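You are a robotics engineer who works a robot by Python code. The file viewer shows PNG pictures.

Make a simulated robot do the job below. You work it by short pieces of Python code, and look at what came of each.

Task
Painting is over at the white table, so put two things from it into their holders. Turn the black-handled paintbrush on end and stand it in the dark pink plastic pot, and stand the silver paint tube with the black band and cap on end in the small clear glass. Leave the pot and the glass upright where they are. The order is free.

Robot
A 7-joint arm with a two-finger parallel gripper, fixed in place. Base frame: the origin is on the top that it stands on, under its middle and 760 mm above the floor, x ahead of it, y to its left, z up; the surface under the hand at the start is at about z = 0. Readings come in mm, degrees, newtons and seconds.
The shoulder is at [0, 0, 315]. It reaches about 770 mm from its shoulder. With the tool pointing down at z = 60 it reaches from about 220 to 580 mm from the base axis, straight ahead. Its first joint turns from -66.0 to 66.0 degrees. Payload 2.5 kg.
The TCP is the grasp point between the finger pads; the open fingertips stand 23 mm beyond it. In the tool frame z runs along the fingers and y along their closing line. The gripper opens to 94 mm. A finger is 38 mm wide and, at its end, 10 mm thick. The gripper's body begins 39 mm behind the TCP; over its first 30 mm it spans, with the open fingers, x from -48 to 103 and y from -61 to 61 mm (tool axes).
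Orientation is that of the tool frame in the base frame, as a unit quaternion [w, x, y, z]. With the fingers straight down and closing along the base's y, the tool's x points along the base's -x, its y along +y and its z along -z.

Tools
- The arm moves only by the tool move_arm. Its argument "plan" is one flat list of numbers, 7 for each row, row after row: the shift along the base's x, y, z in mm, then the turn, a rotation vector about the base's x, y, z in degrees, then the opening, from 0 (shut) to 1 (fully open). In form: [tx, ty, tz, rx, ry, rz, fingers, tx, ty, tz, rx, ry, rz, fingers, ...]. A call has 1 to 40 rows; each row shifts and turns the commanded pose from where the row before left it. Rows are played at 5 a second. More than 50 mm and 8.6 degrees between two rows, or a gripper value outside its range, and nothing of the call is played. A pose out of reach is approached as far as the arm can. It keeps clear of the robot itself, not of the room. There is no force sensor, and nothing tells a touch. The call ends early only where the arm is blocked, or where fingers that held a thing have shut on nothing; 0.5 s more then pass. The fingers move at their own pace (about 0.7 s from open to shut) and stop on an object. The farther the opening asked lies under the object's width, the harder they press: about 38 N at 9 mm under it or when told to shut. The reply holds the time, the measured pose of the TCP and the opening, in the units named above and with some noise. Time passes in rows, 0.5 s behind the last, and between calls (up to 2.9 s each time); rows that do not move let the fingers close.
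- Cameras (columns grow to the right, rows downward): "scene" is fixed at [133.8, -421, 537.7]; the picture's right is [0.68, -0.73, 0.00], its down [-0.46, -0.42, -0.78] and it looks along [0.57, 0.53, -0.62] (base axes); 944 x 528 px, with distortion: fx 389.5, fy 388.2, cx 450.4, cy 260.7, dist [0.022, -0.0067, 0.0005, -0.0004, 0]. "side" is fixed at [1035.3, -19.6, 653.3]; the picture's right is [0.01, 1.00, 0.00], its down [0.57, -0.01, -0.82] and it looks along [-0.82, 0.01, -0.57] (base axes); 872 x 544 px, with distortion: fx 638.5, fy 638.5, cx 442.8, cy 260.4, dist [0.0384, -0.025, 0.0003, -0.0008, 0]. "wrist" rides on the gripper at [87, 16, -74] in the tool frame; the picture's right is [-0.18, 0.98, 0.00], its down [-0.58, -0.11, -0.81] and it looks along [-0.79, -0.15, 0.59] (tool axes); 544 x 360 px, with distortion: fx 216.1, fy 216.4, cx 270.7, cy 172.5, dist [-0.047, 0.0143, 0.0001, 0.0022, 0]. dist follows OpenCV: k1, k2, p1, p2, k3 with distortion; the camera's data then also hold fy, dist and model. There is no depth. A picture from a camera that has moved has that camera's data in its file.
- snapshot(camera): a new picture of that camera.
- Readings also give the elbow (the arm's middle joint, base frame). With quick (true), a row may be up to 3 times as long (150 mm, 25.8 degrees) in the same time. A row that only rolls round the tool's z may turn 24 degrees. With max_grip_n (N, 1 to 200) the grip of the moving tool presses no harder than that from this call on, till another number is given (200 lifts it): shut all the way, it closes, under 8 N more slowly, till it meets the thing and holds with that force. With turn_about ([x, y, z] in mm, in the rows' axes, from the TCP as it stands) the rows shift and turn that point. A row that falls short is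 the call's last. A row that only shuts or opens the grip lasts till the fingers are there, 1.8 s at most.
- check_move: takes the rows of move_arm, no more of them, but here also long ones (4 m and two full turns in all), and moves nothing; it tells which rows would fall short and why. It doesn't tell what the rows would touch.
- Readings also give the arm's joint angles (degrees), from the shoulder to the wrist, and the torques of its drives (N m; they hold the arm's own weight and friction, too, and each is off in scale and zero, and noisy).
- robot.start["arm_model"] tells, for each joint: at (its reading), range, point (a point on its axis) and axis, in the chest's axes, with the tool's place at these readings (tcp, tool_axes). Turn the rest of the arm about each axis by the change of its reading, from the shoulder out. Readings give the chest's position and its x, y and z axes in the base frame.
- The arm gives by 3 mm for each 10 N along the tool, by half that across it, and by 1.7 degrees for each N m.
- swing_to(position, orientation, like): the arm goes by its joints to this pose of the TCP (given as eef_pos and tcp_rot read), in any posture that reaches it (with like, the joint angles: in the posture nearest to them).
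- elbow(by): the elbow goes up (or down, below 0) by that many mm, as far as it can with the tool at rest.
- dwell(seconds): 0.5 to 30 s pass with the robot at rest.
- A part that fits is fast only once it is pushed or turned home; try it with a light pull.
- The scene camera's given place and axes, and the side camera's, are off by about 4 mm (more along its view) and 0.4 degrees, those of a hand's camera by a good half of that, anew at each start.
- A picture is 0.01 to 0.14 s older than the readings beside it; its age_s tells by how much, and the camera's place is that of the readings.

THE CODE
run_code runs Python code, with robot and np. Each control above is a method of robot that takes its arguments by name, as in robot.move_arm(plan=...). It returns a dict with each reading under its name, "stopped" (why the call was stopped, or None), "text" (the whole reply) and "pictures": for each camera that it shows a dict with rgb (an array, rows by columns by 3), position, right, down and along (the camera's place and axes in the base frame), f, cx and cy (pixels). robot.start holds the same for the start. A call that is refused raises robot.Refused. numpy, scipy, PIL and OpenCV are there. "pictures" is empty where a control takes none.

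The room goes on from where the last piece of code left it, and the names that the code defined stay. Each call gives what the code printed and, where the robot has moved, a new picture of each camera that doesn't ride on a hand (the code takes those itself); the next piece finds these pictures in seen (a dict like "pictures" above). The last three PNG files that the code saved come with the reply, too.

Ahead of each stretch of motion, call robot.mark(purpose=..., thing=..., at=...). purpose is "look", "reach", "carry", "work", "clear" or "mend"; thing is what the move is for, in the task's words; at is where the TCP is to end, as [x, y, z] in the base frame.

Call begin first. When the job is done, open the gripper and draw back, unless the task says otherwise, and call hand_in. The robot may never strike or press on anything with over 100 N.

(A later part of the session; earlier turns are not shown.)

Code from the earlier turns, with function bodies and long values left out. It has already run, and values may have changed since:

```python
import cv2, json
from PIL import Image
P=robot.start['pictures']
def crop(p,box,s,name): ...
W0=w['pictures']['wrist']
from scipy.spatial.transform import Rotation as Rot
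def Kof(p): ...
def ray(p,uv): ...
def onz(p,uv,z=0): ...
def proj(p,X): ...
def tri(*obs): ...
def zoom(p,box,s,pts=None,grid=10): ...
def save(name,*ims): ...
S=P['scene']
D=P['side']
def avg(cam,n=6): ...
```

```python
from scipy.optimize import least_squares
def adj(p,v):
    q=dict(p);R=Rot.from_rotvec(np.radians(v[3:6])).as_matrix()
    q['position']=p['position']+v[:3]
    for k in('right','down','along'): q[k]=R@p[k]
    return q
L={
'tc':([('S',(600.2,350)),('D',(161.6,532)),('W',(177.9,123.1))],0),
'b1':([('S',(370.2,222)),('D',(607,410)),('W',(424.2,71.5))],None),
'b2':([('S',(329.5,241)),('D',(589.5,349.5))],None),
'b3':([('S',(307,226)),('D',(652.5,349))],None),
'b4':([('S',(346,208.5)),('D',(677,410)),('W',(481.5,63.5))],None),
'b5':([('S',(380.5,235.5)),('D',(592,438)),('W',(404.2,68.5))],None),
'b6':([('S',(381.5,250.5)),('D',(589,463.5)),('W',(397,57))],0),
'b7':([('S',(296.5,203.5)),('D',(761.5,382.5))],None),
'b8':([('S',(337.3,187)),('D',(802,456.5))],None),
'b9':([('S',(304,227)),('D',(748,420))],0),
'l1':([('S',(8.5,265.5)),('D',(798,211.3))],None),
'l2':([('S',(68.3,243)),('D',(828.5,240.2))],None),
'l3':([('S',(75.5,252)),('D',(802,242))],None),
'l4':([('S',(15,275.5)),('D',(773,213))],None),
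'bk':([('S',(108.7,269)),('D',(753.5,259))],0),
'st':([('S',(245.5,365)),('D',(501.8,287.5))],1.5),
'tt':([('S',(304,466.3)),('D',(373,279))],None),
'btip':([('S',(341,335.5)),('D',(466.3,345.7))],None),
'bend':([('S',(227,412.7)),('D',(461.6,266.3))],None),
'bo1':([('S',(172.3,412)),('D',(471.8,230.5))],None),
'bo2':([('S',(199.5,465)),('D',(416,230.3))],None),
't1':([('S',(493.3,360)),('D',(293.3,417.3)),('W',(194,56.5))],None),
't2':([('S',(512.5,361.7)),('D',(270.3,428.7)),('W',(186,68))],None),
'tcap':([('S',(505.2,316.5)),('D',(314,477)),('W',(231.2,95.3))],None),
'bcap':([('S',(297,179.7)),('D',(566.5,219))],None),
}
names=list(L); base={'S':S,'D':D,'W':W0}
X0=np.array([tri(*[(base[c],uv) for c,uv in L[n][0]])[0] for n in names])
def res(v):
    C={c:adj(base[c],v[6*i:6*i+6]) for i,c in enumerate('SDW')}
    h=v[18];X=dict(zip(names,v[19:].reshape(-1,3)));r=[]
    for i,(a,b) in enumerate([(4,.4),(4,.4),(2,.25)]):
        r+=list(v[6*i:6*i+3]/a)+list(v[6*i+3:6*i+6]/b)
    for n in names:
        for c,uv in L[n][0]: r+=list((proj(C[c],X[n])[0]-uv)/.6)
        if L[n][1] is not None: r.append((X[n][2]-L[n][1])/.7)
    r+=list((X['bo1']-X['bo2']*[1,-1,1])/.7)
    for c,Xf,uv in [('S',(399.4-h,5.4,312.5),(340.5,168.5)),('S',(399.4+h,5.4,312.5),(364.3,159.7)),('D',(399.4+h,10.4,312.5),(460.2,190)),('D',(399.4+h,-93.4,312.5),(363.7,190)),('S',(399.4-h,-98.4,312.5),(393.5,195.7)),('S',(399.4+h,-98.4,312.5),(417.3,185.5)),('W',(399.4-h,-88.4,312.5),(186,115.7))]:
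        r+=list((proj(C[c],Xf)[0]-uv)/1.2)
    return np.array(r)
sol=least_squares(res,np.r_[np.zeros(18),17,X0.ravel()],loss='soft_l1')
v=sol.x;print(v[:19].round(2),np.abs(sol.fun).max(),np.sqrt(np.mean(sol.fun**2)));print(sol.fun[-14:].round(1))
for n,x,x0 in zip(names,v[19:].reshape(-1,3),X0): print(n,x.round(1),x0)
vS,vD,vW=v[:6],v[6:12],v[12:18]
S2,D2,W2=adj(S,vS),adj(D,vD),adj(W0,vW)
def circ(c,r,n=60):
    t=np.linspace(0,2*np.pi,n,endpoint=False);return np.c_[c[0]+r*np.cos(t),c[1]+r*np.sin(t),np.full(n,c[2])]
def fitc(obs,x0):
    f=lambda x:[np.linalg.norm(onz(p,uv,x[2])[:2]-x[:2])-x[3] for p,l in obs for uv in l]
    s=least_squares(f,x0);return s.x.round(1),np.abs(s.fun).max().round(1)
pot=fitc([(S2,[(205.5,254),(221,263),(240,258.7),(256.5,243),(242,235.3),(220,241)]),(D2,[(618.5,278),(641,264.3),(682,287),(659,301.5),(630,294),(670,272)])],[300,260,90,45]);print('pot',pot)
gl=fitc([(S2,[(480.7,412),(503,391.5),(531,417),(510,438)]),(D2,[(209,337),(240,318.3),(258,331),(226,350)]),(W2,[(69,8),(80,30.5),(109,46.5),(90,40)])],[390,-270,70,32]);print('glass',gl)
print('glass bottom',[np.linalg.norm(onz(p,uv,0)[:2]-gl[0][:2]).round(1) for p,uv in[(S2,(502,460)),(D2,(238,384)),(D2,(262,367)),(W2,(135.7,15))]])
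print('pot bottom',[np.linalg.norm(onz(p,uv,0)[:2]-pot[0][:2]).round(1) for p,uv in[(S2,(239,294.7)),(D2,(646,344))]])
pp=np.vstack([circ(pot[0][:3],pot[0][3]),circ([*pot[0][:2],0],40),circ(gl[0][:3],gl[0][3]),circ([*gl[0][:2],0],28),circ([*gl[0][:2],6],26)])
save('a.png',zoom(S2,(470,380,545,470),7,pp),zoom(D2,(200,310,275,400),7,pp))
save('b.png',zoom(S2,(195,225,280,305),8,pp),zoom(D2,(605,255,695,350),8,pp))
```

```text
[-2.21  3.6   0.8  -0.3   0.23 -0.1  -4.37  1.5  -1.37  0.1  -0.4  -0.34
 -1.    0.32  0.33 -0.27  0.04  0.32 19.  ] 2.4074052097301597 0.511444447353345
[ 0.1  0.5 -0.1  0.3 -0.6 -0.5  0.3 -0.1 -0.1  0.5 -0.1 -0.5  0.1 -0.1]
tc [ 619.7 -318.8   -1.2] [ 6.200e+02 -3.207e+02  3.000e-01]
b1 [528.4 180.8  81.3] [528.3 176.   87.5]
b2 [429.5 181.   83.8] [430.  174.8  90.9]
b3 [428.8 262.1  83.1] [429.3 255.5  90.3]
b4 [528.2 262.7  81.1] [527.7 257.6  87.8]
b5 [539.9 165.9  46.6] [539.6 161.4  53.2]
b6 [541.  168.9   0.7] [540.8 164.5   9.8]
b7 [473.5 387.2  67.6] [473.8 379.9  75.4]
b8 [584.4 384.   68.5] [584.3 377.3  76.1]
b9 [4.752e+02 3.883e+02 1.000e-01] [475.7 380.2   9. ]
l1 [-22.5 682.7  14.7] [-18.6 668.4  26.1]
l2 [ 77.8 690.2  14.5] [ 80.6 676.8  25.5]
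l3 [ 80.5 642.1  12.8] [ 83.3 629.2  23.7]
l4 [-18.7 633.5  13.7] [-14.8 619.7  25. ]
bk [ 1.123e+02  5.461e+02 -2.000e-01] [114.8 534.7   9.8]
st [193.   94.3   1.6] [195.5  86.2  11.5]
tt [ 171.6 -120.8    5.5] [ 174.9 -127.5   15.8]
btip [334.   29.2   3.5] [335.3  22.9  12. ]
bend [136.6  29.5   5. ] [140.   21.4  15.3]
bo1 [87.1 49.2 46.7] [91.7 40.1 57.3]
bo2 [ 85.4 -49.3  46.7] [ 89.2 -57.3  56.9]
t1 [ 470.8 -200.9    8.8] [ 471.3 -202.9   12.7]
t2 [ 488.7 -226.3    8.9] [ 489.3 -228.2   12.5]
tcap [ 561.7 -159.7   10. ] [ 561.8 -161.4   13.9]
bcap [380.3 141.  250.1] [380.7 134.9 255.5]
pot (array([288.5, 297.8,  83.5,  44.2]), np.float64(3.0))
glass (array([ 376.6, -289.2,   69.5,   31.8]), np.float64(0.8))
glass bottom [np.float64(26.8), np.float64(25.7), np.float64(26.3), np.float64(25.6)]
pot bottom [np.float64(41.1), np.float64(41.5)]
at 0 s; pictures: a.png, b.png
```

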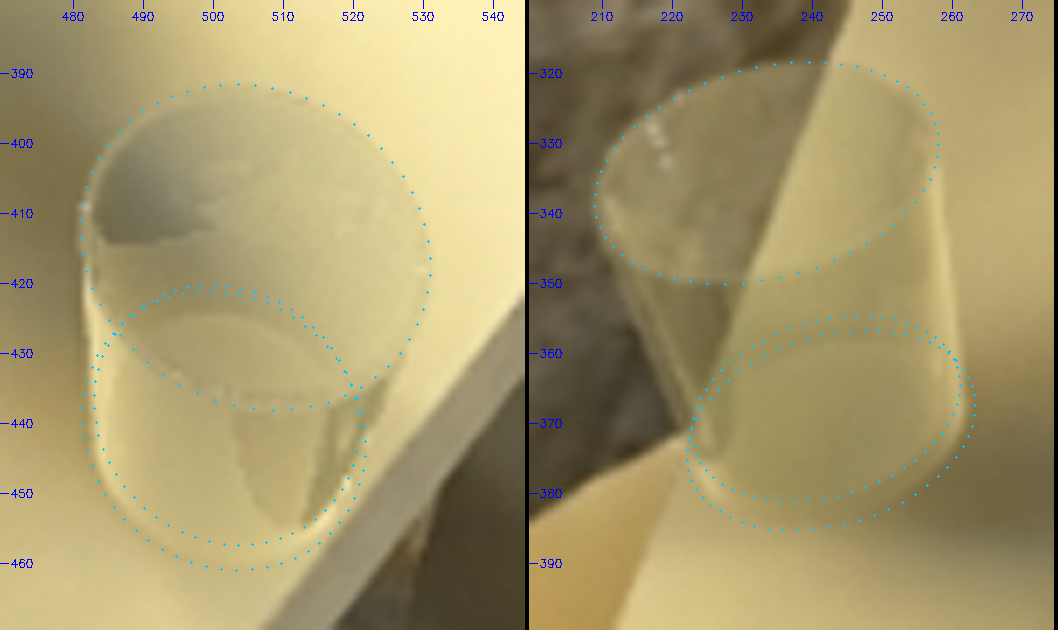

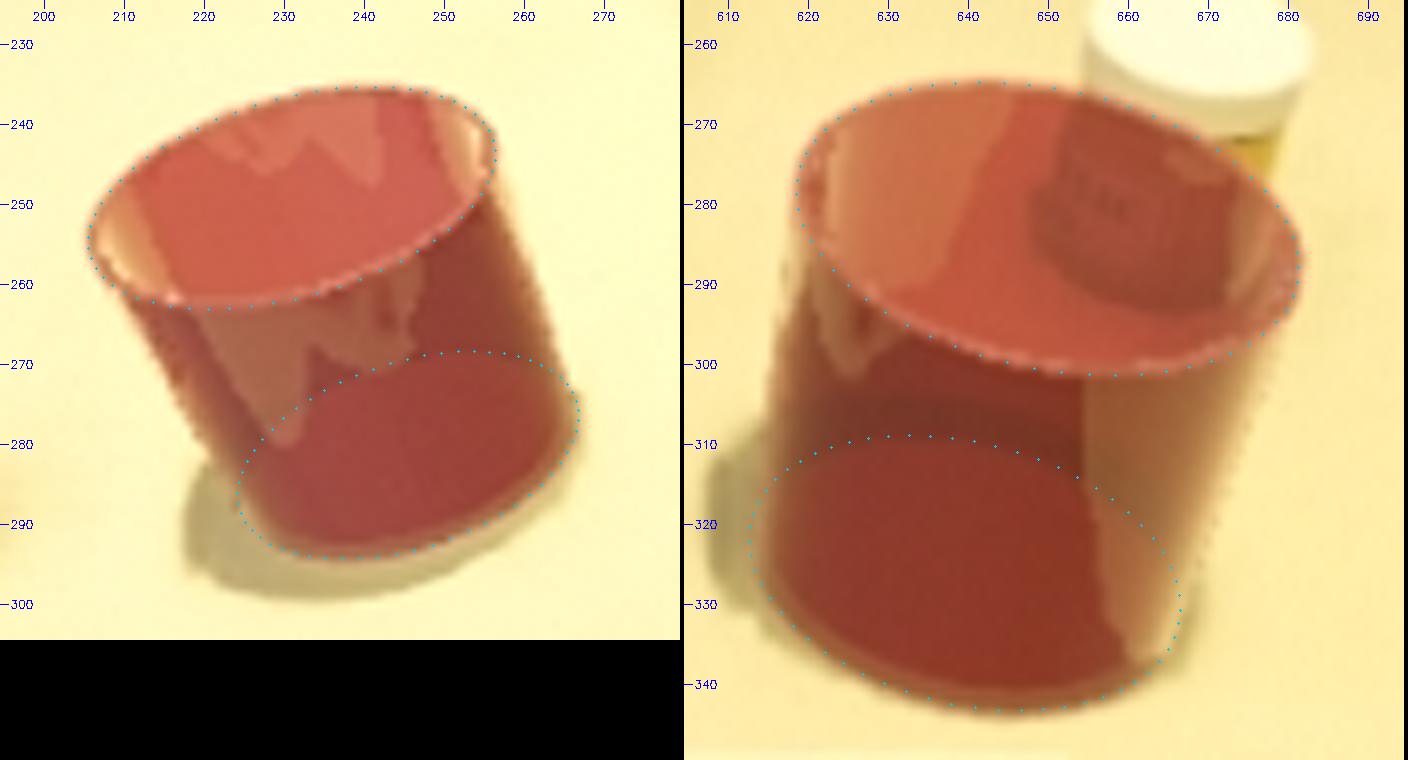

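```python
from scipy.interpolate import PchipInterpolator
def RR(psi,phi):
    a,b=np.radians([psi,phi])
    z=np.array([np.sin(b)*np.cos(a),np.sin(b)*np.sin(a),-np.cos(b)]);x=np.array([np.cos(b)*np.cos(a),np.cos(b)*np.sin(a),np.sin(b)])
    return np.c_[x,np.cross(z,x),z]
def Rq(q): return Rot.from_quat([q[1],q[2],q[3],q[0]]).as_matrix()
def rows_of(seq):
    out=[]
    for a,b in zip(seq[:-1],seq[1:]):
        out.append([*(np.array(b[:3])-a[:3]),*np.degrees(Rot.from_matrix(RR(*b[3:5])@RR(*a[3:5]).T).as_rotvec()),float(np.clip(b[5]/94,0,1))])
    return np.array(out,float)
cur=np.array([399.4,-41.5,335.5,180,0,94])
seq=[cur,[475,-110,220,105,0,70],[551,-167,90,33.3,0,50],[551,-167,24.5,33.3,0,50],[545,-170,90,33.3,0,20],[470,-220,170,25,40,20],[365,-291,190,10,82,20],[365,-291,95,10,82,20],
[320,-298,130,10,80,40],[280,-150,170,5,45,40],[264,29,100,0,0,40],[264,29,24,0,0,40],[264,29,100,0,0,10],[265,100,200,45,35,10],[280,280,250,62,75,10],[300,320,130,62,68,10],[270,260,190,62,68,10]]
r=robot.check_move(plan=rows_of(seq).ravel().tolist());print(r['text'])
for n,o in [('white jar',[(S2,(142,326)),(D2,(585,233))]),('yellow jar',[(S2,(170,270)),(D2,(668.5,259))])]: print(n,tri(*o))
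print([onz(S2,uv,5).round(1) for uv in[(315,353),(328,343.3),(293,368)]],onz(D2,(464.3,307),5))
print([ (S2['position']+ray(S2,uv)*(-27-S2['position'][1])/ray(S2,uv)[1]).round() for uv in [(255,105),(282,123),(291,104),(266,87)]])
```

```text
would fall short: row 10, 13, 14, 15 (row 10: joint 4 at its end (1 is at the shoulder); short by 180.0 mm and 42.0 degrees; another posture of the arm reaches the last pose)
white jar (array([109.6, 242.1,  54. ]), [0.5, 0.5])
yellow jar (array([190.3, 361. ,  54.9]), [0.6, 0.6])
[array([281.7,  29. ,   5. ]), array([308.1,  30.6,   5. ]), array([241.4,  28.9,   5. ])] [246.65914877  29.64534663   5.        ]
[array([286., -27., 421.]), array([306., -27., 399.]), array([320., -27., 414.]), array([301., -27., 434.])]
at 0 s; pictures: scene, side
```

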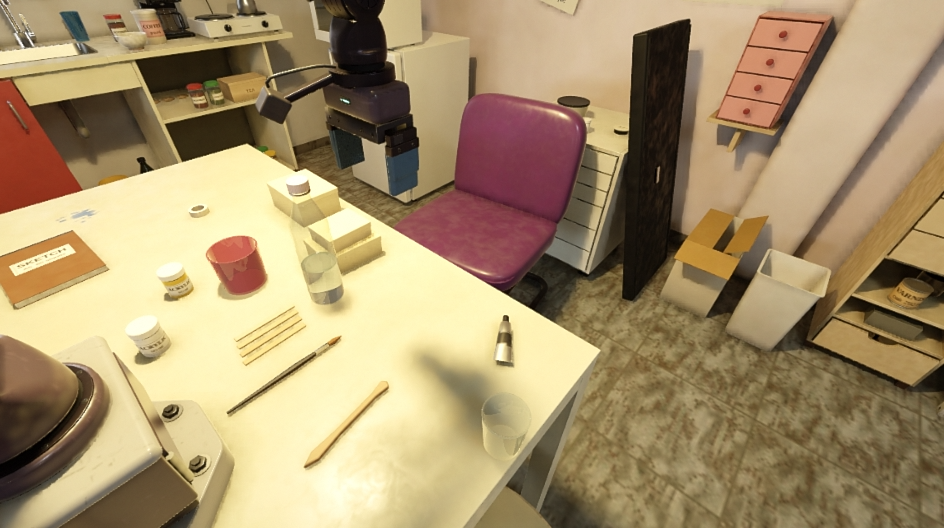

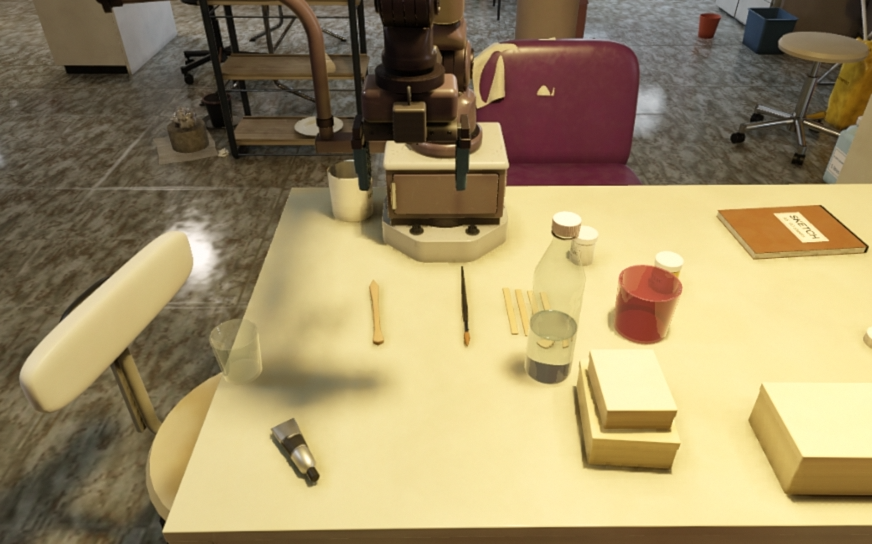

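```python
AM=robot.start['arm_model'];q0=np.array(AM['at']);rng=np.array(AM['range']);PT=np.array(AM['point'])+[0,0,315];AX=np.array(AM['axis']);AX/=np.linalg.norm(AX,axis=1)[:,None]
def fk(q):
    R=np.eye(3);t=np.zeros(3);ps=[];ax=[]
    for i in range(7):
        ps.append(R@PT[i]+t);ax.append(R@AX[i])
        Ri=Rot.from_rotvec(AX[i]*np.radians(q[i]-q0[i])).as_matrix()
        t=R@(PT[i]-Ri@PT[i])+t;R=R@Ri
    return R@(np.array(AM['tcp'])+[0,0,315])+t,R@np.array(AM['tool_axes']).T,np.array(ps),np.array(ax)
def ik(q,p,R):
    q=q.copy()
    for it in range(30):
        pc,Rc,ps,ax=fk(q);e=np.r_[(p-pc)/300,Rot.from_matrix(R@Rc.T).as_rotvec()]
        if np.linalg.norm(e)<1e-3:break
        J=np.vstack([np.cross(ax,pc-ps).T/300,ax.T])
        for k in range(2):
            dq=J.T@np.linalg.solve(J@J.T+1e-3*np.eye(6),e)
            lock=((q>=rng[:,1])&(dq>0))|((q<=rng[:,0])&(dq<0))
            if not lock.any():break
            J[:,lock]=0
        q=np.clip(q+np.degrees(dq),rng[:,0],rng[:,1])
    return q,np.linalg.norm(e)
def follow(q,seq,n=12,pr=True):
    q=np.array(q,float)
    for a,b in zip(seq[:-1],seq[1:]):
        a=np.array(a,float);b=np.array(b,float);em=0
        for s in np.linspace(0,1,n+1)[1:]:
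            w=a+(b-a)*s;q,e=ik(q,w[:3],RR(*w[3:5]));em=max(em,e)
        if pr: ps=fk(q)[2];print(b[:5].round(),q.round(),'elb',ps[3].round(),'wr',ps[5].round(),round(em,3))
    return q
np.set_printoptions(suppress=True,linewidth=200)
seq=[cur,[475,-110,220,105,0,70],[551,-167,90,33.3,0,50],[551,-167,24.5,33.3,0,50],[545,-170,90,33.3,0,20],[470,-220,170,25,40,20],[365,-291,190,10,82,20],[365,-291,95,10,82,20],
[345,-294,165,10,78,40],[320,-180,175,5,30,40],[280,-40,140,0,5,40],[264,29,90,0,0,40],[264,29,24,0,0,40],[264,29,100,0,0,10],[255,110,190,35,15,10],[265,210,240,60,45,10],[280,280,250,62,75,10],[300,320,130,62,68,10],[280,280,200,62,68,10]]
follow(q0,seq)
r=robot.check_move(plan=rows_of(seq).ravel().tolist());print(r['text'])
```

```text
[ 475. -110.  220.  105.    0.] [  4.  42. -15.  80.  11.  59.  55.] elb [219. -21. 521.] wr [ 475. -110.  391.] 0.001
[ 551. -167.   90.   33.    0.] [  8.  76. -26.  43.  28.  65. 120.] elb [293. -51. 364.] wr [ 551. -167.  261.] 0.0
[ 551. -167.   24.   33.    0.] [  9.  86. -25.  36.  29.  62. 121.] elb [295. -60. 313.] wr [ 551. -167.  196.] 0.0
[ 545. -170.   90.   33.    0.] [  7.  75. -26.  46.  28.  64. 119.] elb [292. -50. 371.] wr [ 545. -170.  261.] 0.0
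[ 470. -220.  170.   25.   40.] [38. 46.  3. 92. 61. 38. 70.] elb [ 186. -142.  504.] wr [ 370. -266.  301.] 0.0
[ 365. -291.  190.   10.   82.] [ 64.  50.   7. 110. 105.  71.  18.] elb [ 112. -222.  485.] wr [ 198. -320.  214.] 0.0
[ 365. -291.   95.   10.   82.] [ 64.  67.   6. 101. 106.  73.  10.] elb [ 131. -256.  405.] wr [ 198. -320.  119.] 0.0
[ 345. -294.  165.   10.   78.] [ 64.  52.   4. 110. 103.  70.  17.] elb [ 113. -227.  478.] wr [ 180. -323.  201.] 0.0
[ 320. -180.  175.    5.   30.] [ 40.  23.   1. 131.  80.  20.  61.] elb [111. -91. 580.] wr [ 235. -187.  323.] 0.0
[280. -40. 140.   0.   5.] [-18.  25. -28. 138.  40.  19. 135.] elb [145.  33. 577.] wr [265. -40. 310.] 0.0
[264.  29.  90.   0.   0.] [-24.  35. -19. 137.  48.  14. 141.] elb [179.  71. 547.] wr [264.  29. 261.] 0.0
[264.  29.  24.   0.   0.] [ -5.  48.   1. 133.  54.  -1. 132.] elb [240.  22. 495.] wr [264.  29. 195.] 0.001
[264.  29. 100.   0.   0.] [-28.  33. -23. 137.  47.  17. 143.] elb [168.  76. 553.] wr [264.  29. 271.] 0.001
[255. 110. 190.  35.  15.] [-46.   9. -25. 144.  30.  15. 138.] elb [ 59.  43. 607.] wr [219.  85. 355.] 0.001
[265. 210. 240.  60.  45.] [-29.   6.  -2. 145. 115.  25.  39.] elb [ 54.  29. 610.] wr [205. 105. 361.] 0.001
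[280. 280. 250.  62.  75.] [-34.  24.  -0. 143. 149.  63.   7.] elb [120.  81. 579.] wr [202. 134. 294.] 0.0
[300. 320. 130.  62.  68.] [-38.  49.   1. 128. 156.  65.   1.] elb [192. 151. 492.] wr [225. 180. 194.] 0.001
[280. 280. 200.  62.  68.] [-35.  31.  -1. 141. 150.  61.   5.] elb [147. 103. 557.] wr [205. 140. 264.] 0.0
every row is in reach
at 0 s; pictures: scene, side
```

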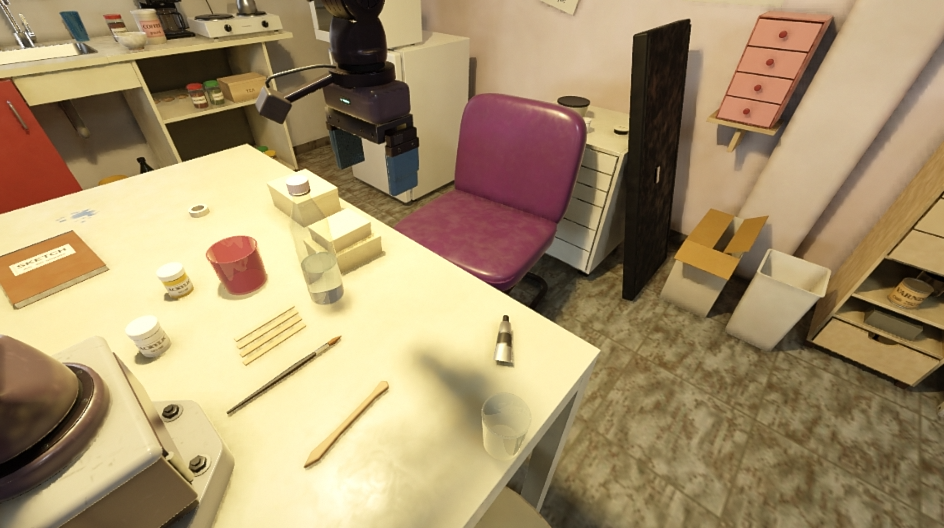

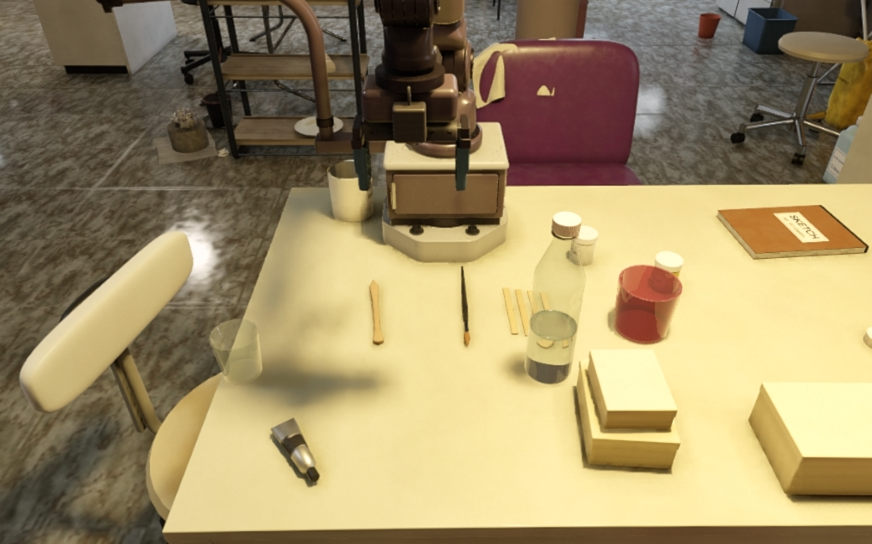

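```python
def smooth(start,wps,vmm=36,vdeg=7.8,ramp=2.0):
    W=np.array([start]+list(wps),float)
    def cost(A):
        d=np.diff(A,axis=0);return np.maximum(np.maximum(np.linalg.norm(d[:,:3],axis=1)/vmm,np.linalg.norm(d[:,3:5],axis=1)/vdeg),1e-6)
    u=np.r_[0,np.cumsum(cost(W))]
    f=PchipInterpolator(u,W);uu=np.linspace(0,u[-1],600);s=np.r_[0,np.cumsum(cost(f(uu)))]
    n=int(np.ceil(s[-1]+ramp));t=np.linspace(0,n,n*20+1);vel=np.minimum(1,np.minimum(t,n-t)/ramp)
    ss=np.r_[0,np.cumsum((vel[1:]+vel[:-1])/2)];ss=ss[::20]/ss[-1]*s[-1]
    return f(np.interp(ss,s,uu))
def go(wps,check=False,**k):
    global cur,last
    seq=smooth(cur,wps,**k);rows=rows_of(seq)
    t=robot.check_move(plan=rows.ravel().tolist())['text'];print(len(rows),'rows',t)
    if check or 'every row' not in t: return seq
    last=robot.move_arm(plan=rows.ravel().tolist());cur=seq[-1].copy();print(last['stopped'],last['text'])
Rt0=RR(180,0)
def wrist():
    r=robot.snapshot(camera='wrist');p=r['pictures']['wrist']
    M=np.c_[p['right'],p['down'],p['along']]@np.c_[W0['right'],W0['down'],W0['along']].T
    return adj(p,np.r_[M@vW[:3],M@vW[3:]])
def fixed():
    return adj(robot.snapshot(camera='scene')['pictures']['scene'],vS),adj(robot.snapshot(camera='side')['pictures']['side'],vD)
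robot.mark(purpose='reach',thing='silver paint tube',at=[551,-167,25])
go([[551,-167,80,33.3,0,52]])
W1=wrist();save('w.png',zoom(W1,(120,0,420,220),5,grid=20))
```

```text
21 rows every row is in reach
None clock: 4.6
eef_pos: [550.5, -167.3, 79.5]
tcp_rot: [0.001, 0.958, 0.285, -0.004]
opening: 53.0
joint angles: [7.8, 77.6, -26.1, 41.6, 28.1, 65.4, 120.4]
joint torques: [0.25, -14.5, -1.62, -4.1, 0.05, 0.07, 0.02]
elbow: [294.2, -49.0, 355.3]
joints allow a turn about the tool's z of: [60.0, -310.0]
chest position: [0.3, -0.0, 314.4]
chest axes: [[1.0, 0.0, 0.0], [0.0, 1.0, 0.0], [0.0, 0.0, 1.0]]
at 5 s; pictures: scene, side, w.png
```

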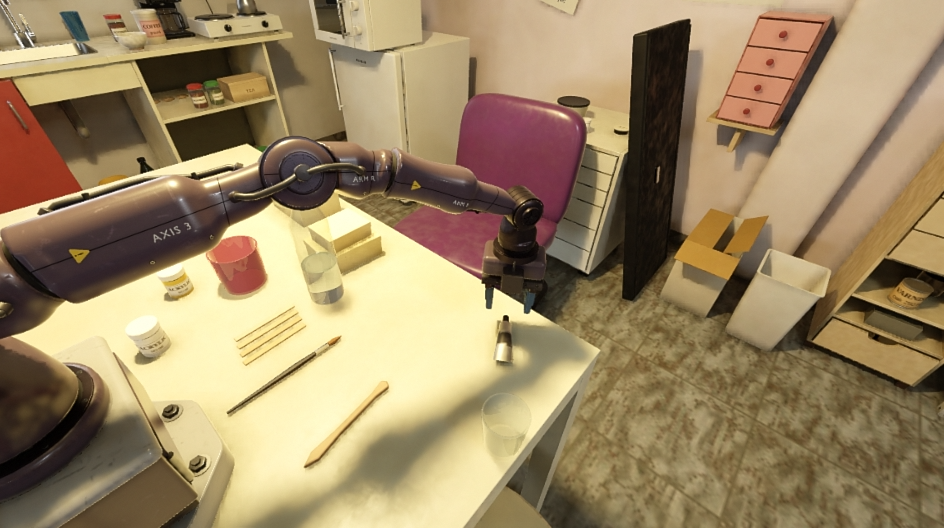

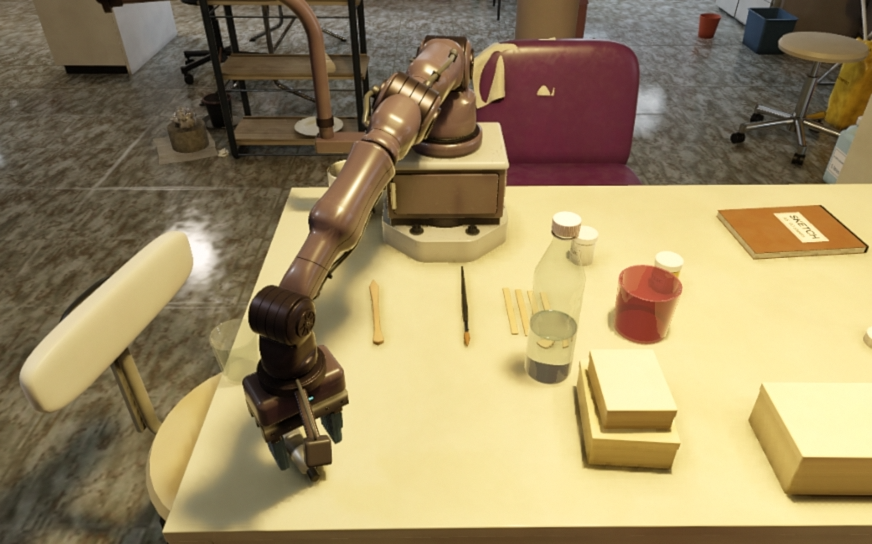

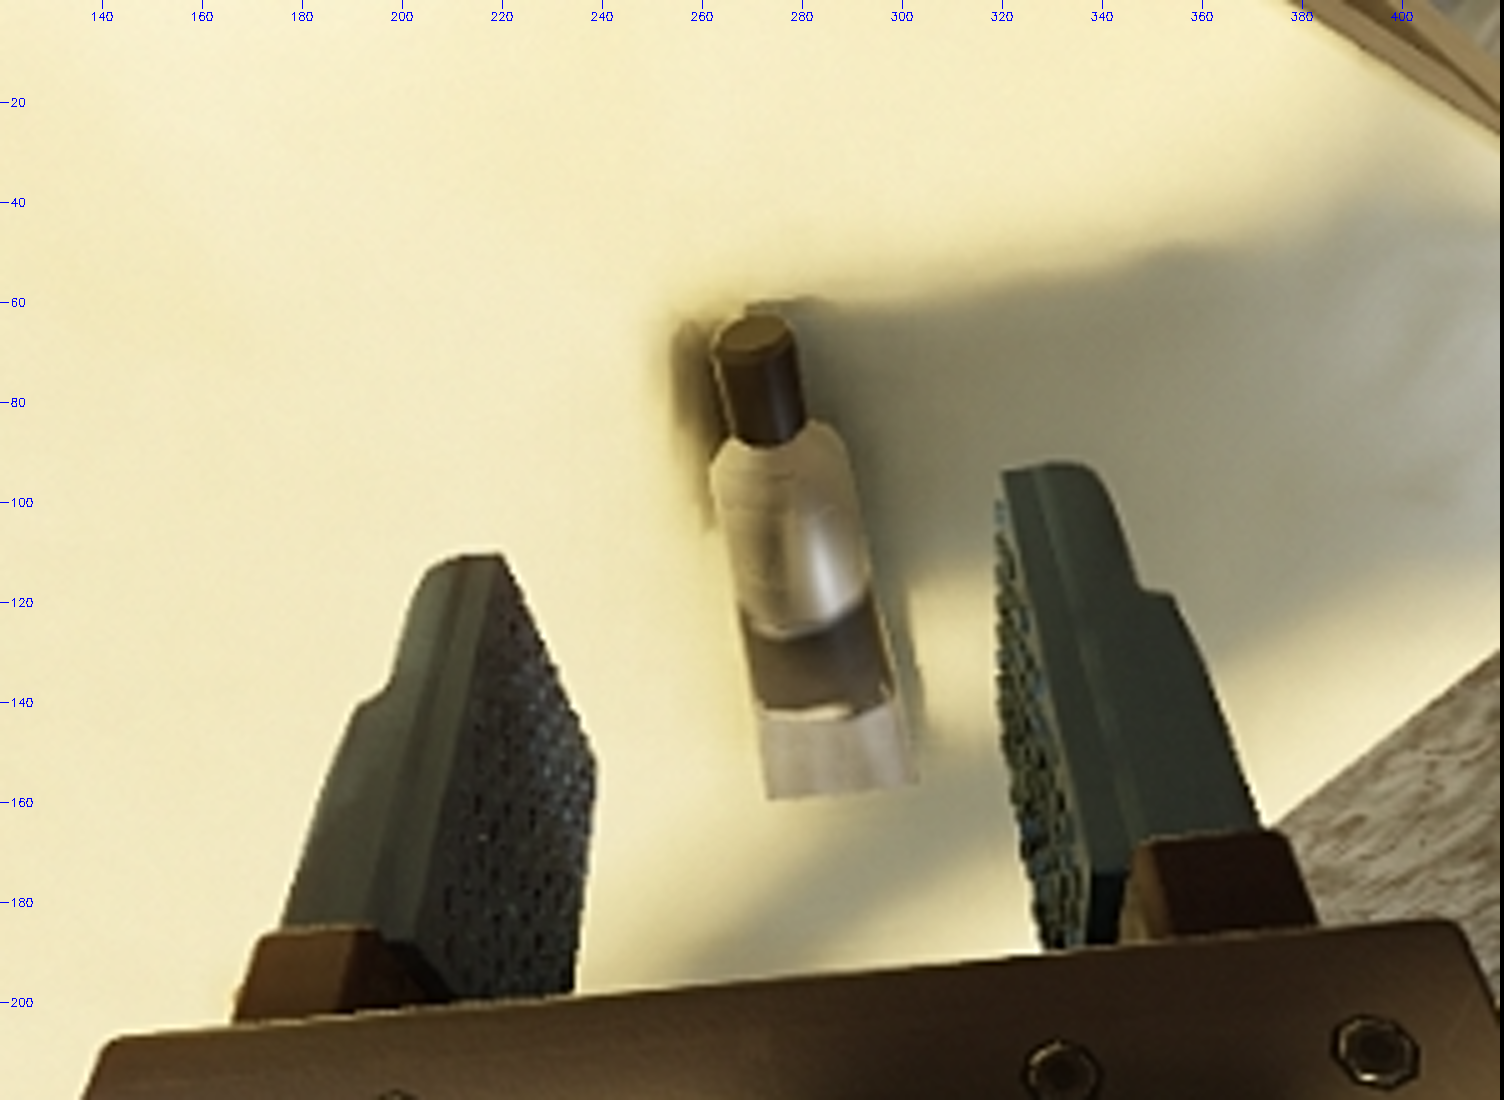

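```python
cap=tri((W1,(270.5,66)),(S2,(505.2,316.5)),(D2,(314,477)));print(cap)
c1=tri((W1,(273,159.5)),(S2,(493.3,360)),(D2,(293.3,417.3)));c2=tri((W1,(303.3,156)),(S2,(512.5,361.7)),(D2,(270.3,428.7)));print(c1,c2)
c1=tri((W1,(303.3,156)),(S2,(493.3,360)),(D2,(293.3,417.3)));c2=tri((W1,(273,159.5)),(S2,(512.5,361.7)),(D2,(270.3,428.7)));print(c1,c2)
z=9.5
A=(onz(W1,(273,159.5),z)+onz(W1,(303.3,156),z))/2;B=onz(W1,(270.5,66),z);u=(B-A)/np.linalg.norm(B-A);n=np.array([-u[1],u[0],0])
print(A,B,np.linalg.norm(B-A),np.degrees(np.arctan2(u[1],u[0])))
for uv in [(273,159.5),(303.3,156),(266.7,120),(294,116),(261.5,94),(288.5,89),(266,85),(281,82),(262.5,68),(278.8,65)]:
    X=onz(W1,uv,z)-A;print(uv,round(X@u,1),round(X@n,1))
p=np.array(last['eef_pos']);R=Rq(last['tcp_rot'])
print(proj(W1,[p+R@np.array(x) for x in[(19,-26.5,23),(19,26.5,23),(-19,-26.5,23)]]))
S3,D3=fixed()
pts=[p+R@np.array([a,b,23]) for a in(-19,19) for b in(-36.5,-26.5,26.5,36.5)]
save('a.png',zoom(S3,(470,260,560,370),7,pts),zoom(D3,(255,390,355,490),7,pts))
```

```text
(array([ 562.9, -159.8,    9.3]), [2.4, 1.7, 1.4])
(array([ 471.2, -201.5,    8.1]), [1.5, 0.3, 1.3]) (array([ 489.7, -227.1,    8.9]), [1.9, 0.6, 1.3])
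(array([ 478.4, -209.8,    9.6]), [22.5, 11.3, 11.5]) (array([ 484.5, -218. ,    9.9]), [19.1, 9.9, 9.2])
[ 482.99618204 -214.83526073    9.5       ] [ 565.35398734 -160.59146044    9.5       ] 98.61641832784296 33.37033150939916
(273, 159.5) -0.1 15.8
(303.3, 156) 0.1 -15.8
(266.7, 120) 52.9 11.8
(294, 116) 53.0 -11.5
(261.5, 94) 78.4 10.7
(288.5, 89) 78.9 -9.9
(266, 85) 85.2 5.8
(281, 82) 85.6 -5.3
(262.5, 68) 98.2 5.6
(278.8, 65) 98.3 -5.7
[[217.91655706 113.27274521]
 [314.05000022  98.81240311]
 [238.03089425 156.93474492]]
at 5 s; pictures: a.png
```

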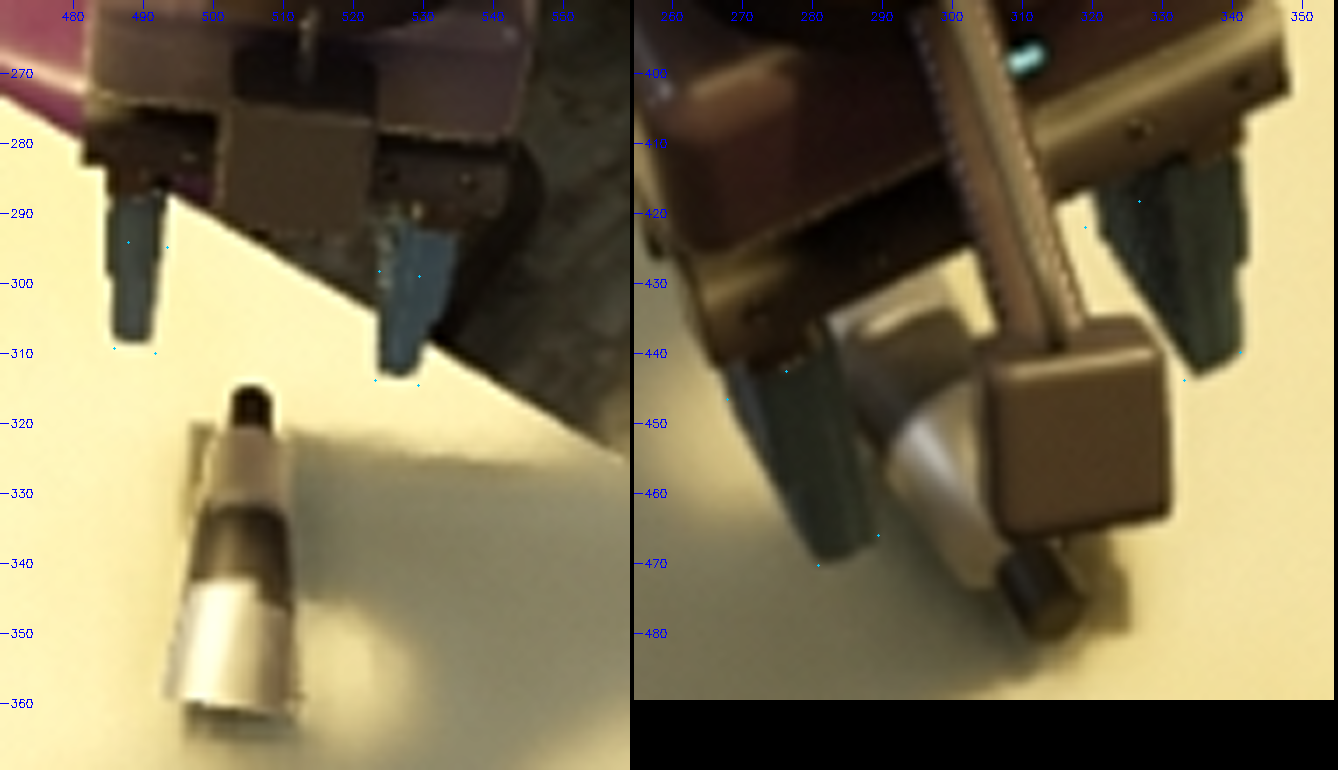

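```python
go([[550.7,-167,26,33.3,0,44]],vmm=22)
last=robot.move_arm(plan=[0,0,0,0,0,0,0],max_grip_n=16);cur[5]=0;print(last['stopped'],last['text'])
W3=wrist();S3,D3=fixed();save('w.png',zoom(W3,(160,40,400,220),4,grid=20),zoom(S3,(470,280,550,380),7))
```

```text
5 rows every row is in reach
None clock: 6.1
eef_pos: [550.8, -166.5, 26.2]
tcp_rot: [-0.002, 0.958, 0.286, 0.001]
opening: 45.0
joint angles: [9.3, 85.3, -25.0, 35.8, 28.7, 62.5, 121.1]
joint torques: [0.52, -13.97, -1.26, -4.54, 0.02, 0.12, -0.02]
elbow: [297.2, -62.9, 313.8]
joints allow a turn about the tool's z of: [50.0, -310.0]
chest position: [0.3, -0.0, 314.4]
chest axes: [[1.0, 0.0, 0.0], [0.0, 1.0, 0.0], [0.0, 0.0, 1.0]]
None clock: 7.6
eef_pos: [550.9, -166.7, 26.1]
tcp_rot: [-0.002, 0.958, 0.286, 0.001]
opening: 21.1
joint angles: [9.4, 85.4, -25.0, 35.8, 28.7, 62.6, 121.1]
joint torques: [0.28, -13.97, -1.3, -4.39, 0.04, 0.13, 0.02]
elbow: [297.2, -62.9, 313.8]
joints allow a turn about the tool's z of: [50.0, -310.0]
chest position: [0.3, -0.0, 314.4]
chest axes: [[1.0, 0.0, 0.0], [0.0, 1.0, 0.0], [0.0, 0.0, 1.0]]
at 8 s; pictures: scene, side, w.png
```

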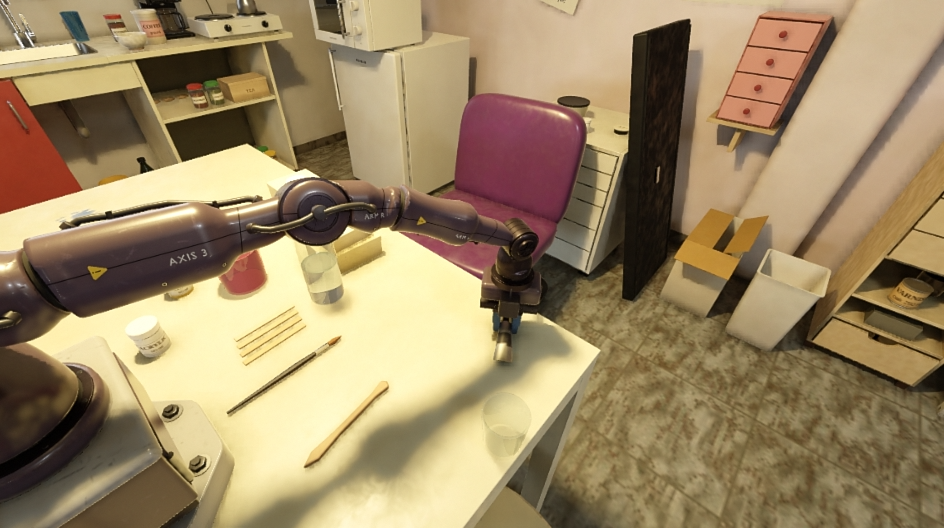

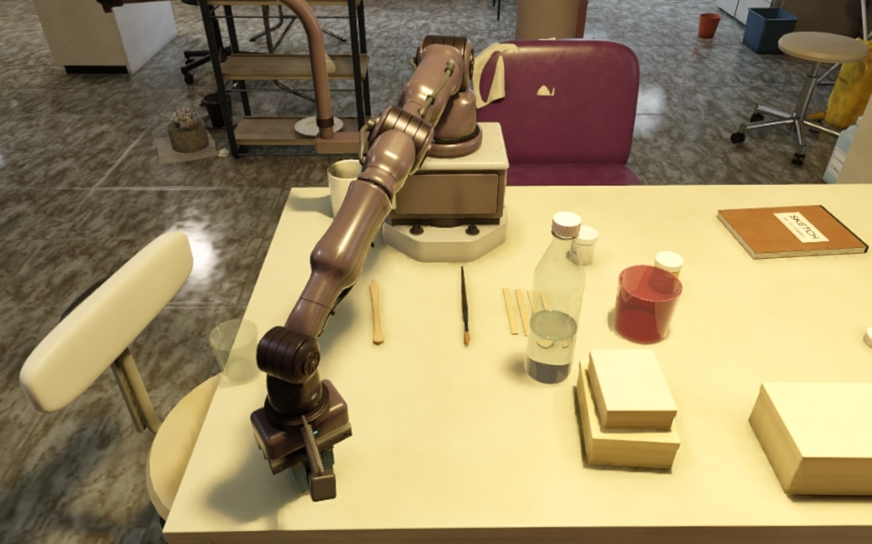

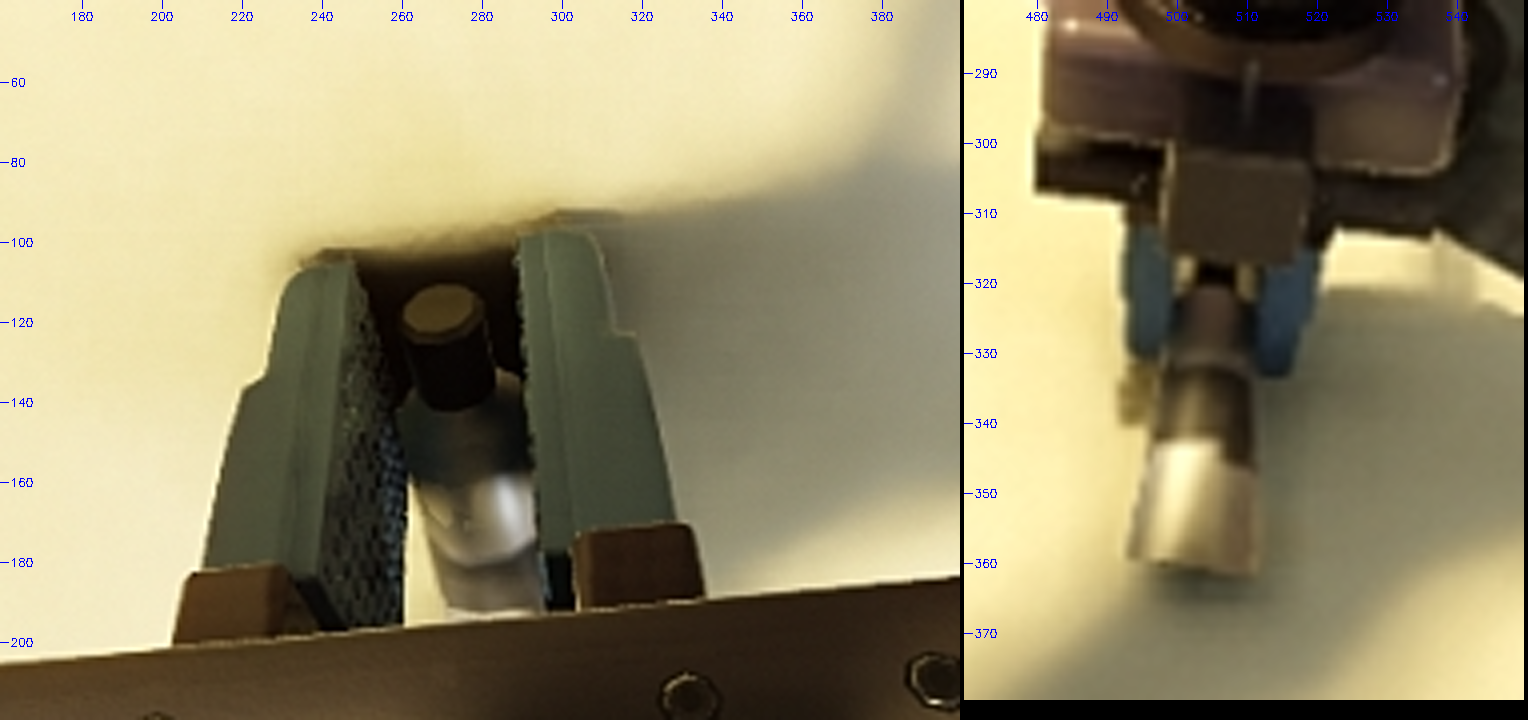

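```python
G=np.array([376.6,-289.2]);tipT=np.array([-85,0,17.])
def at(tip,X,psi,phi,o=0): return [*(np.array(X,float)-RR(psi,phi)@tip),psi,phi,o]
wps=[[546,-170,70,33.3,2,0],[465,-232,165,14,45,0],at(tipT,[*G,92],-5,84)]
seq=smooth(cur,wps)
for s in seq: print(s[:5].round(),(s[:3]+RR(*s[3:5])@tipT).round())
follow(last['joint angles'],[cur]+wps)
robot.mark(purpose='carry',thing='silver paint tube',at=[float(round(x)) for x in at(tipT,[*G,8],-5,84)[:3]])
go(wps)
p=np.array(last['eef_pos']);R=Rq(last['tcp_rot'])
pts=np.vstack([[p+R@(tipT+[0,b,0]) for b in(-15.7,0,15.7)],circ(gl[0][:3],gl[0][3])])
W3=wrist();S3,D3=fixed();save('w.png',zoom(W3,(160,40,400,220),4,grid=20));save('a.png',zoom(S3,(440,320,570,470),6,pts),zoom(D3,(170,240,290,395),6,pts))
```

```text
[ 551. -167.   26.   33.    0.] [ 480. -214.    9.]
[ 550. -167.   34.   33.    0.] [ 479. -214.   17.]
[ 548. -169.   59.   33.    1.] [ 477. -215.   41.]
[ 539. -175.   91.   33.    5.] [ 469. -220.   66.]
[ 527. -185.  114.   30.   12.] [ 458. -224.   80.]
[ 515. -194.  130.   27.   19.] [ 448. -228.   87.]
[ 503. -204.  142.   24.   25.] [ 440. -231.   90.]
[ 491. -213.  152.   20.   32.] [ 432. -235.   93.]
[ 479. -222.  160.   17.   38.] [ 425. -239.   94.]
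[ 465. -232.  165.   14.   45.] [ 419. -243.   93.]
[ 451. -241.  169.   11.   51.] [ 412. -249.   92.]
[ 436. -251.  172.    8.   58.] [ 405. -255.   91.]
[ 420. -260.  174.    5.   64.] [ 399. -262.   90.]
[ 403. -270.  177.    1.   71.] [ 392. -270.   91.]
[ 386. -279.  178.   -2.   78.] [ 384. -279.   91.]
[ 373. -286.  178.   -4.   82.] [ 379. -287.   92.]
[ 369. -289.  178.   -5.   84.] [ 377. -289.   92.]
[ 546. -170.   70.   33.    2.] [  8.  76. -24.  46.  29.  61. 117.] elb [293. -54. 362.] wr [ 541. -173.  241.] 0.0
[ 465. -232.  165.   14.   45.] [47. 46. 13. 98. 74. 27. 61.] elb [ 165. -165.  505.] wr [ 348. -261.  286.] 0.0
[ 369. -289.  178.   -5.   84.] [ 64.  51.  11. 117. 126.  70.   4.] elb [ 115. -223.  481.] wr [ 199. -274.  196.] 0.001
16 rows every row is in reach
None clock: 11.1
eef_pos: [369.4, -289.7, 179.1]
tcp_rot: [0.028, 0.742, -0.031, 0.669]
opening: 21.0
joint angles: [53.7, 50.7, -0.3, 117.1, 129.3, 76.3, 9.6]
joint torques: [0.59, -9.87, 0.4, -3.03, 0.2, 1.36, 0.03]
elbow: [147.7, -201.3, 484.0]
joints allow a turn about the tool's z of: [160.0, -220.0]
chest position: [0.3, -0.0, 314.4]
chest axes: [[1.0, 0.0, 0.0], [0.0, 1.0, 0.0], [0.0, 0.0, 1.0]]
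at 11 s; pictures: scene, side, w.png, a.png
```

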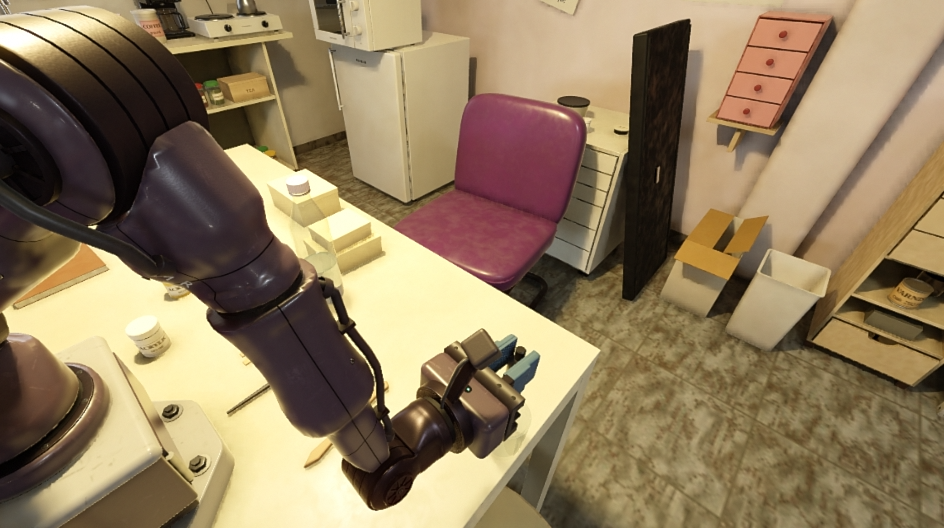

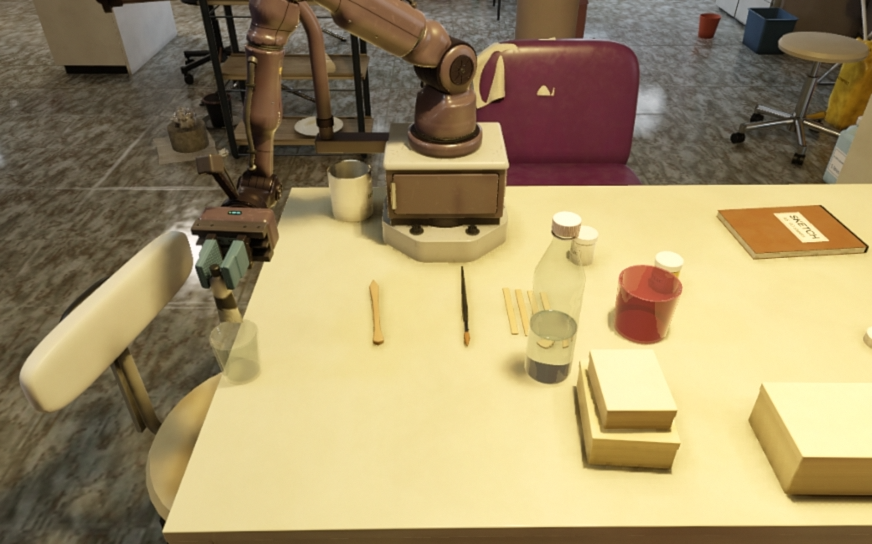

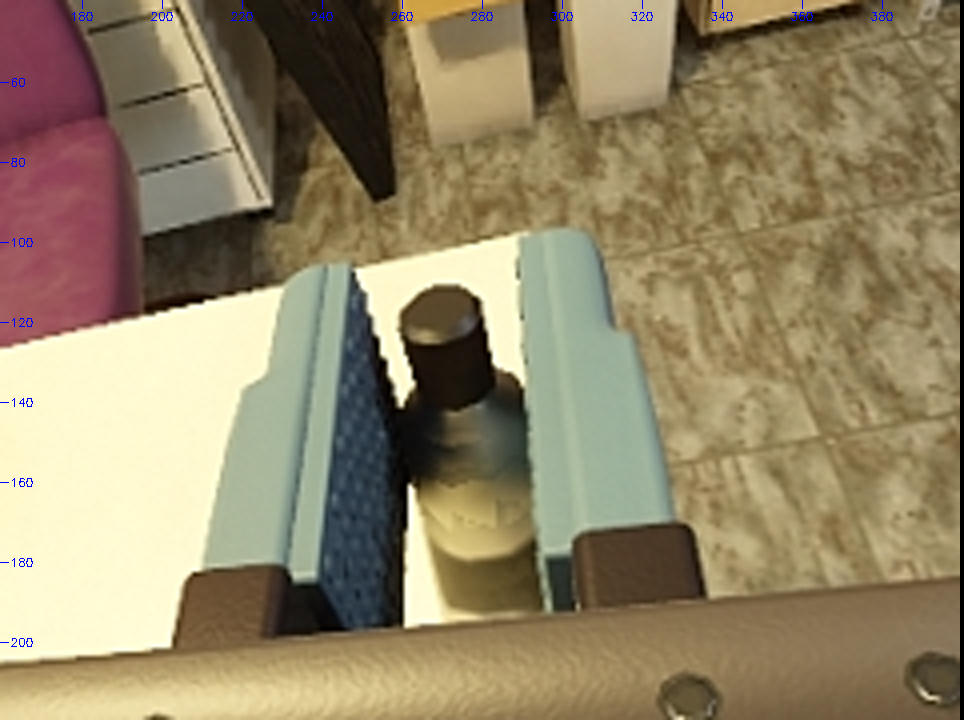

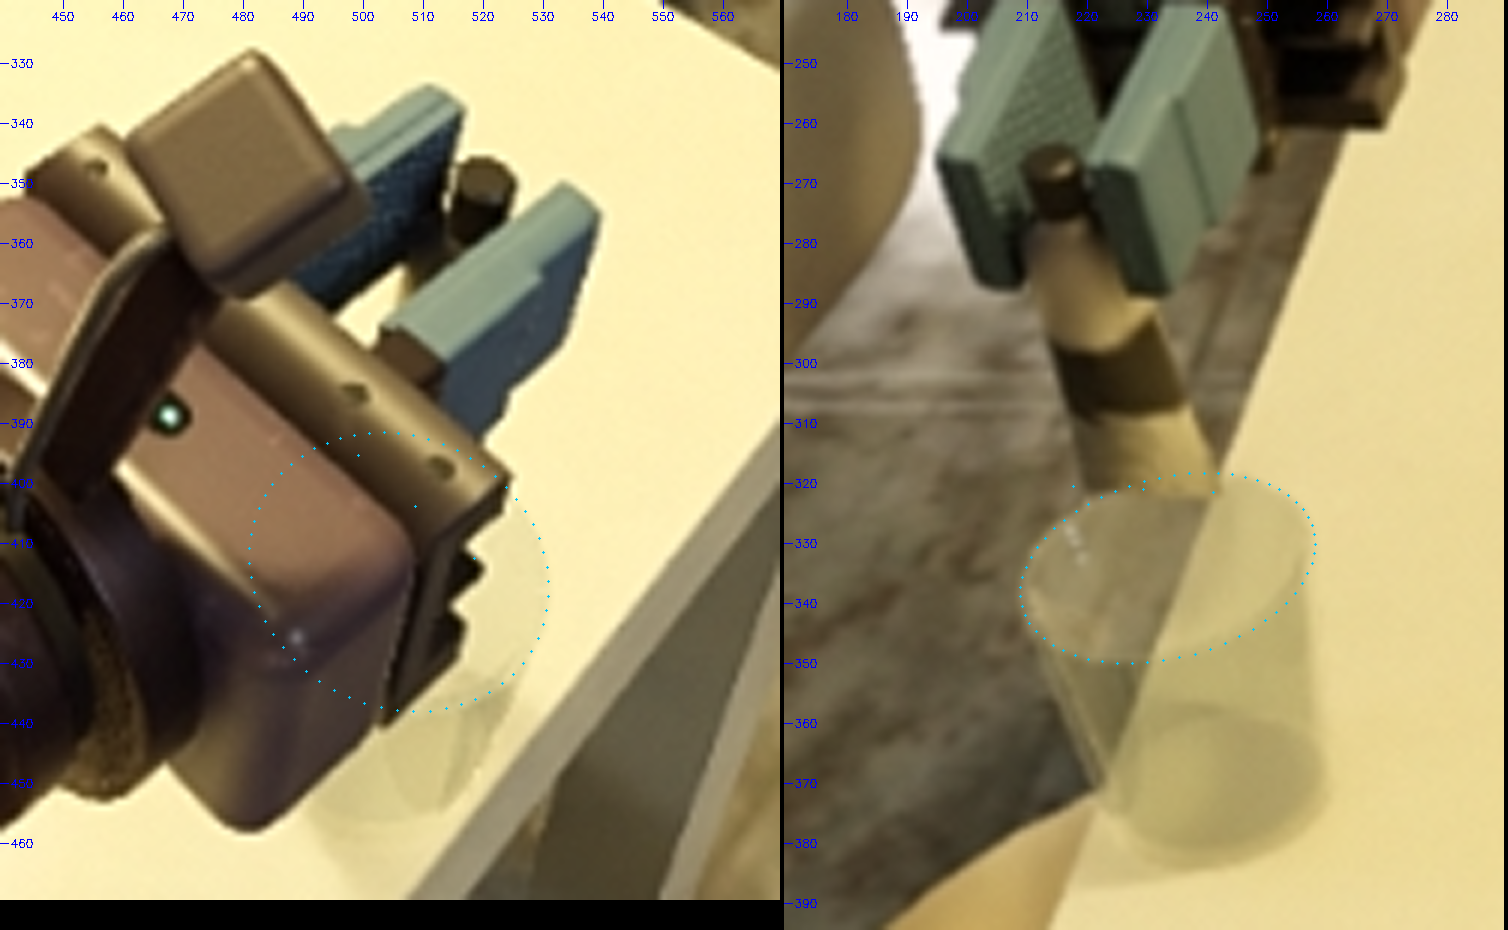

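```python
go([at(tipT,[G[0]+2,G[1]-0.3,7.5],-5,82)],vmm=18)
p=np.array(last['eef_pos']);R=Rq(last['tcp_rot']);print(p+R@tipT)
pts=np.vstack([[p+R@(tipT+[0,b,0]) for b in(-15.7,0,15.7)],circ(gl[0][:3],gl[0][3])])
W3=wrist();S3,D3=fixed();save('w.png',zoom(W3,(160,40,400,220),4,pts,grid=20));save('a.png',zoom(S3,(440,340,570,470),6,pts),zoom(D3,(180,280,290,395),7,pts))
```

```text
7 rows every row is in reach
None clock: 13.0
eef_pos: [374.4, -290.8, 95.9]
tcp_rot: [0.029, 0.755, -0.033, 0.654]
opening: 21.0
joint angles: [53.3, 65.5, 0.1, 108.4, 131.1, 77.8, 4.6]
joint torques: [0.2, -10.56, 0.88, -2.5, 0.13, 1.32, 0.01]
elbow: [168.1, -230.8, 415.7]
joints allow a turn about the tool's z of: [170.0, -210.0]
chest position: [0.3, -0.0, 314.4]
chest axes: [[1.0, 0.0, 0.0], [0.0, 1.0, 0.0], [0.0, 0.0, 1.0]]
[ 379.08199738 -291.26704166    9.34446423]
at 13 s; pictures: scene, side, w.png, a.png
```

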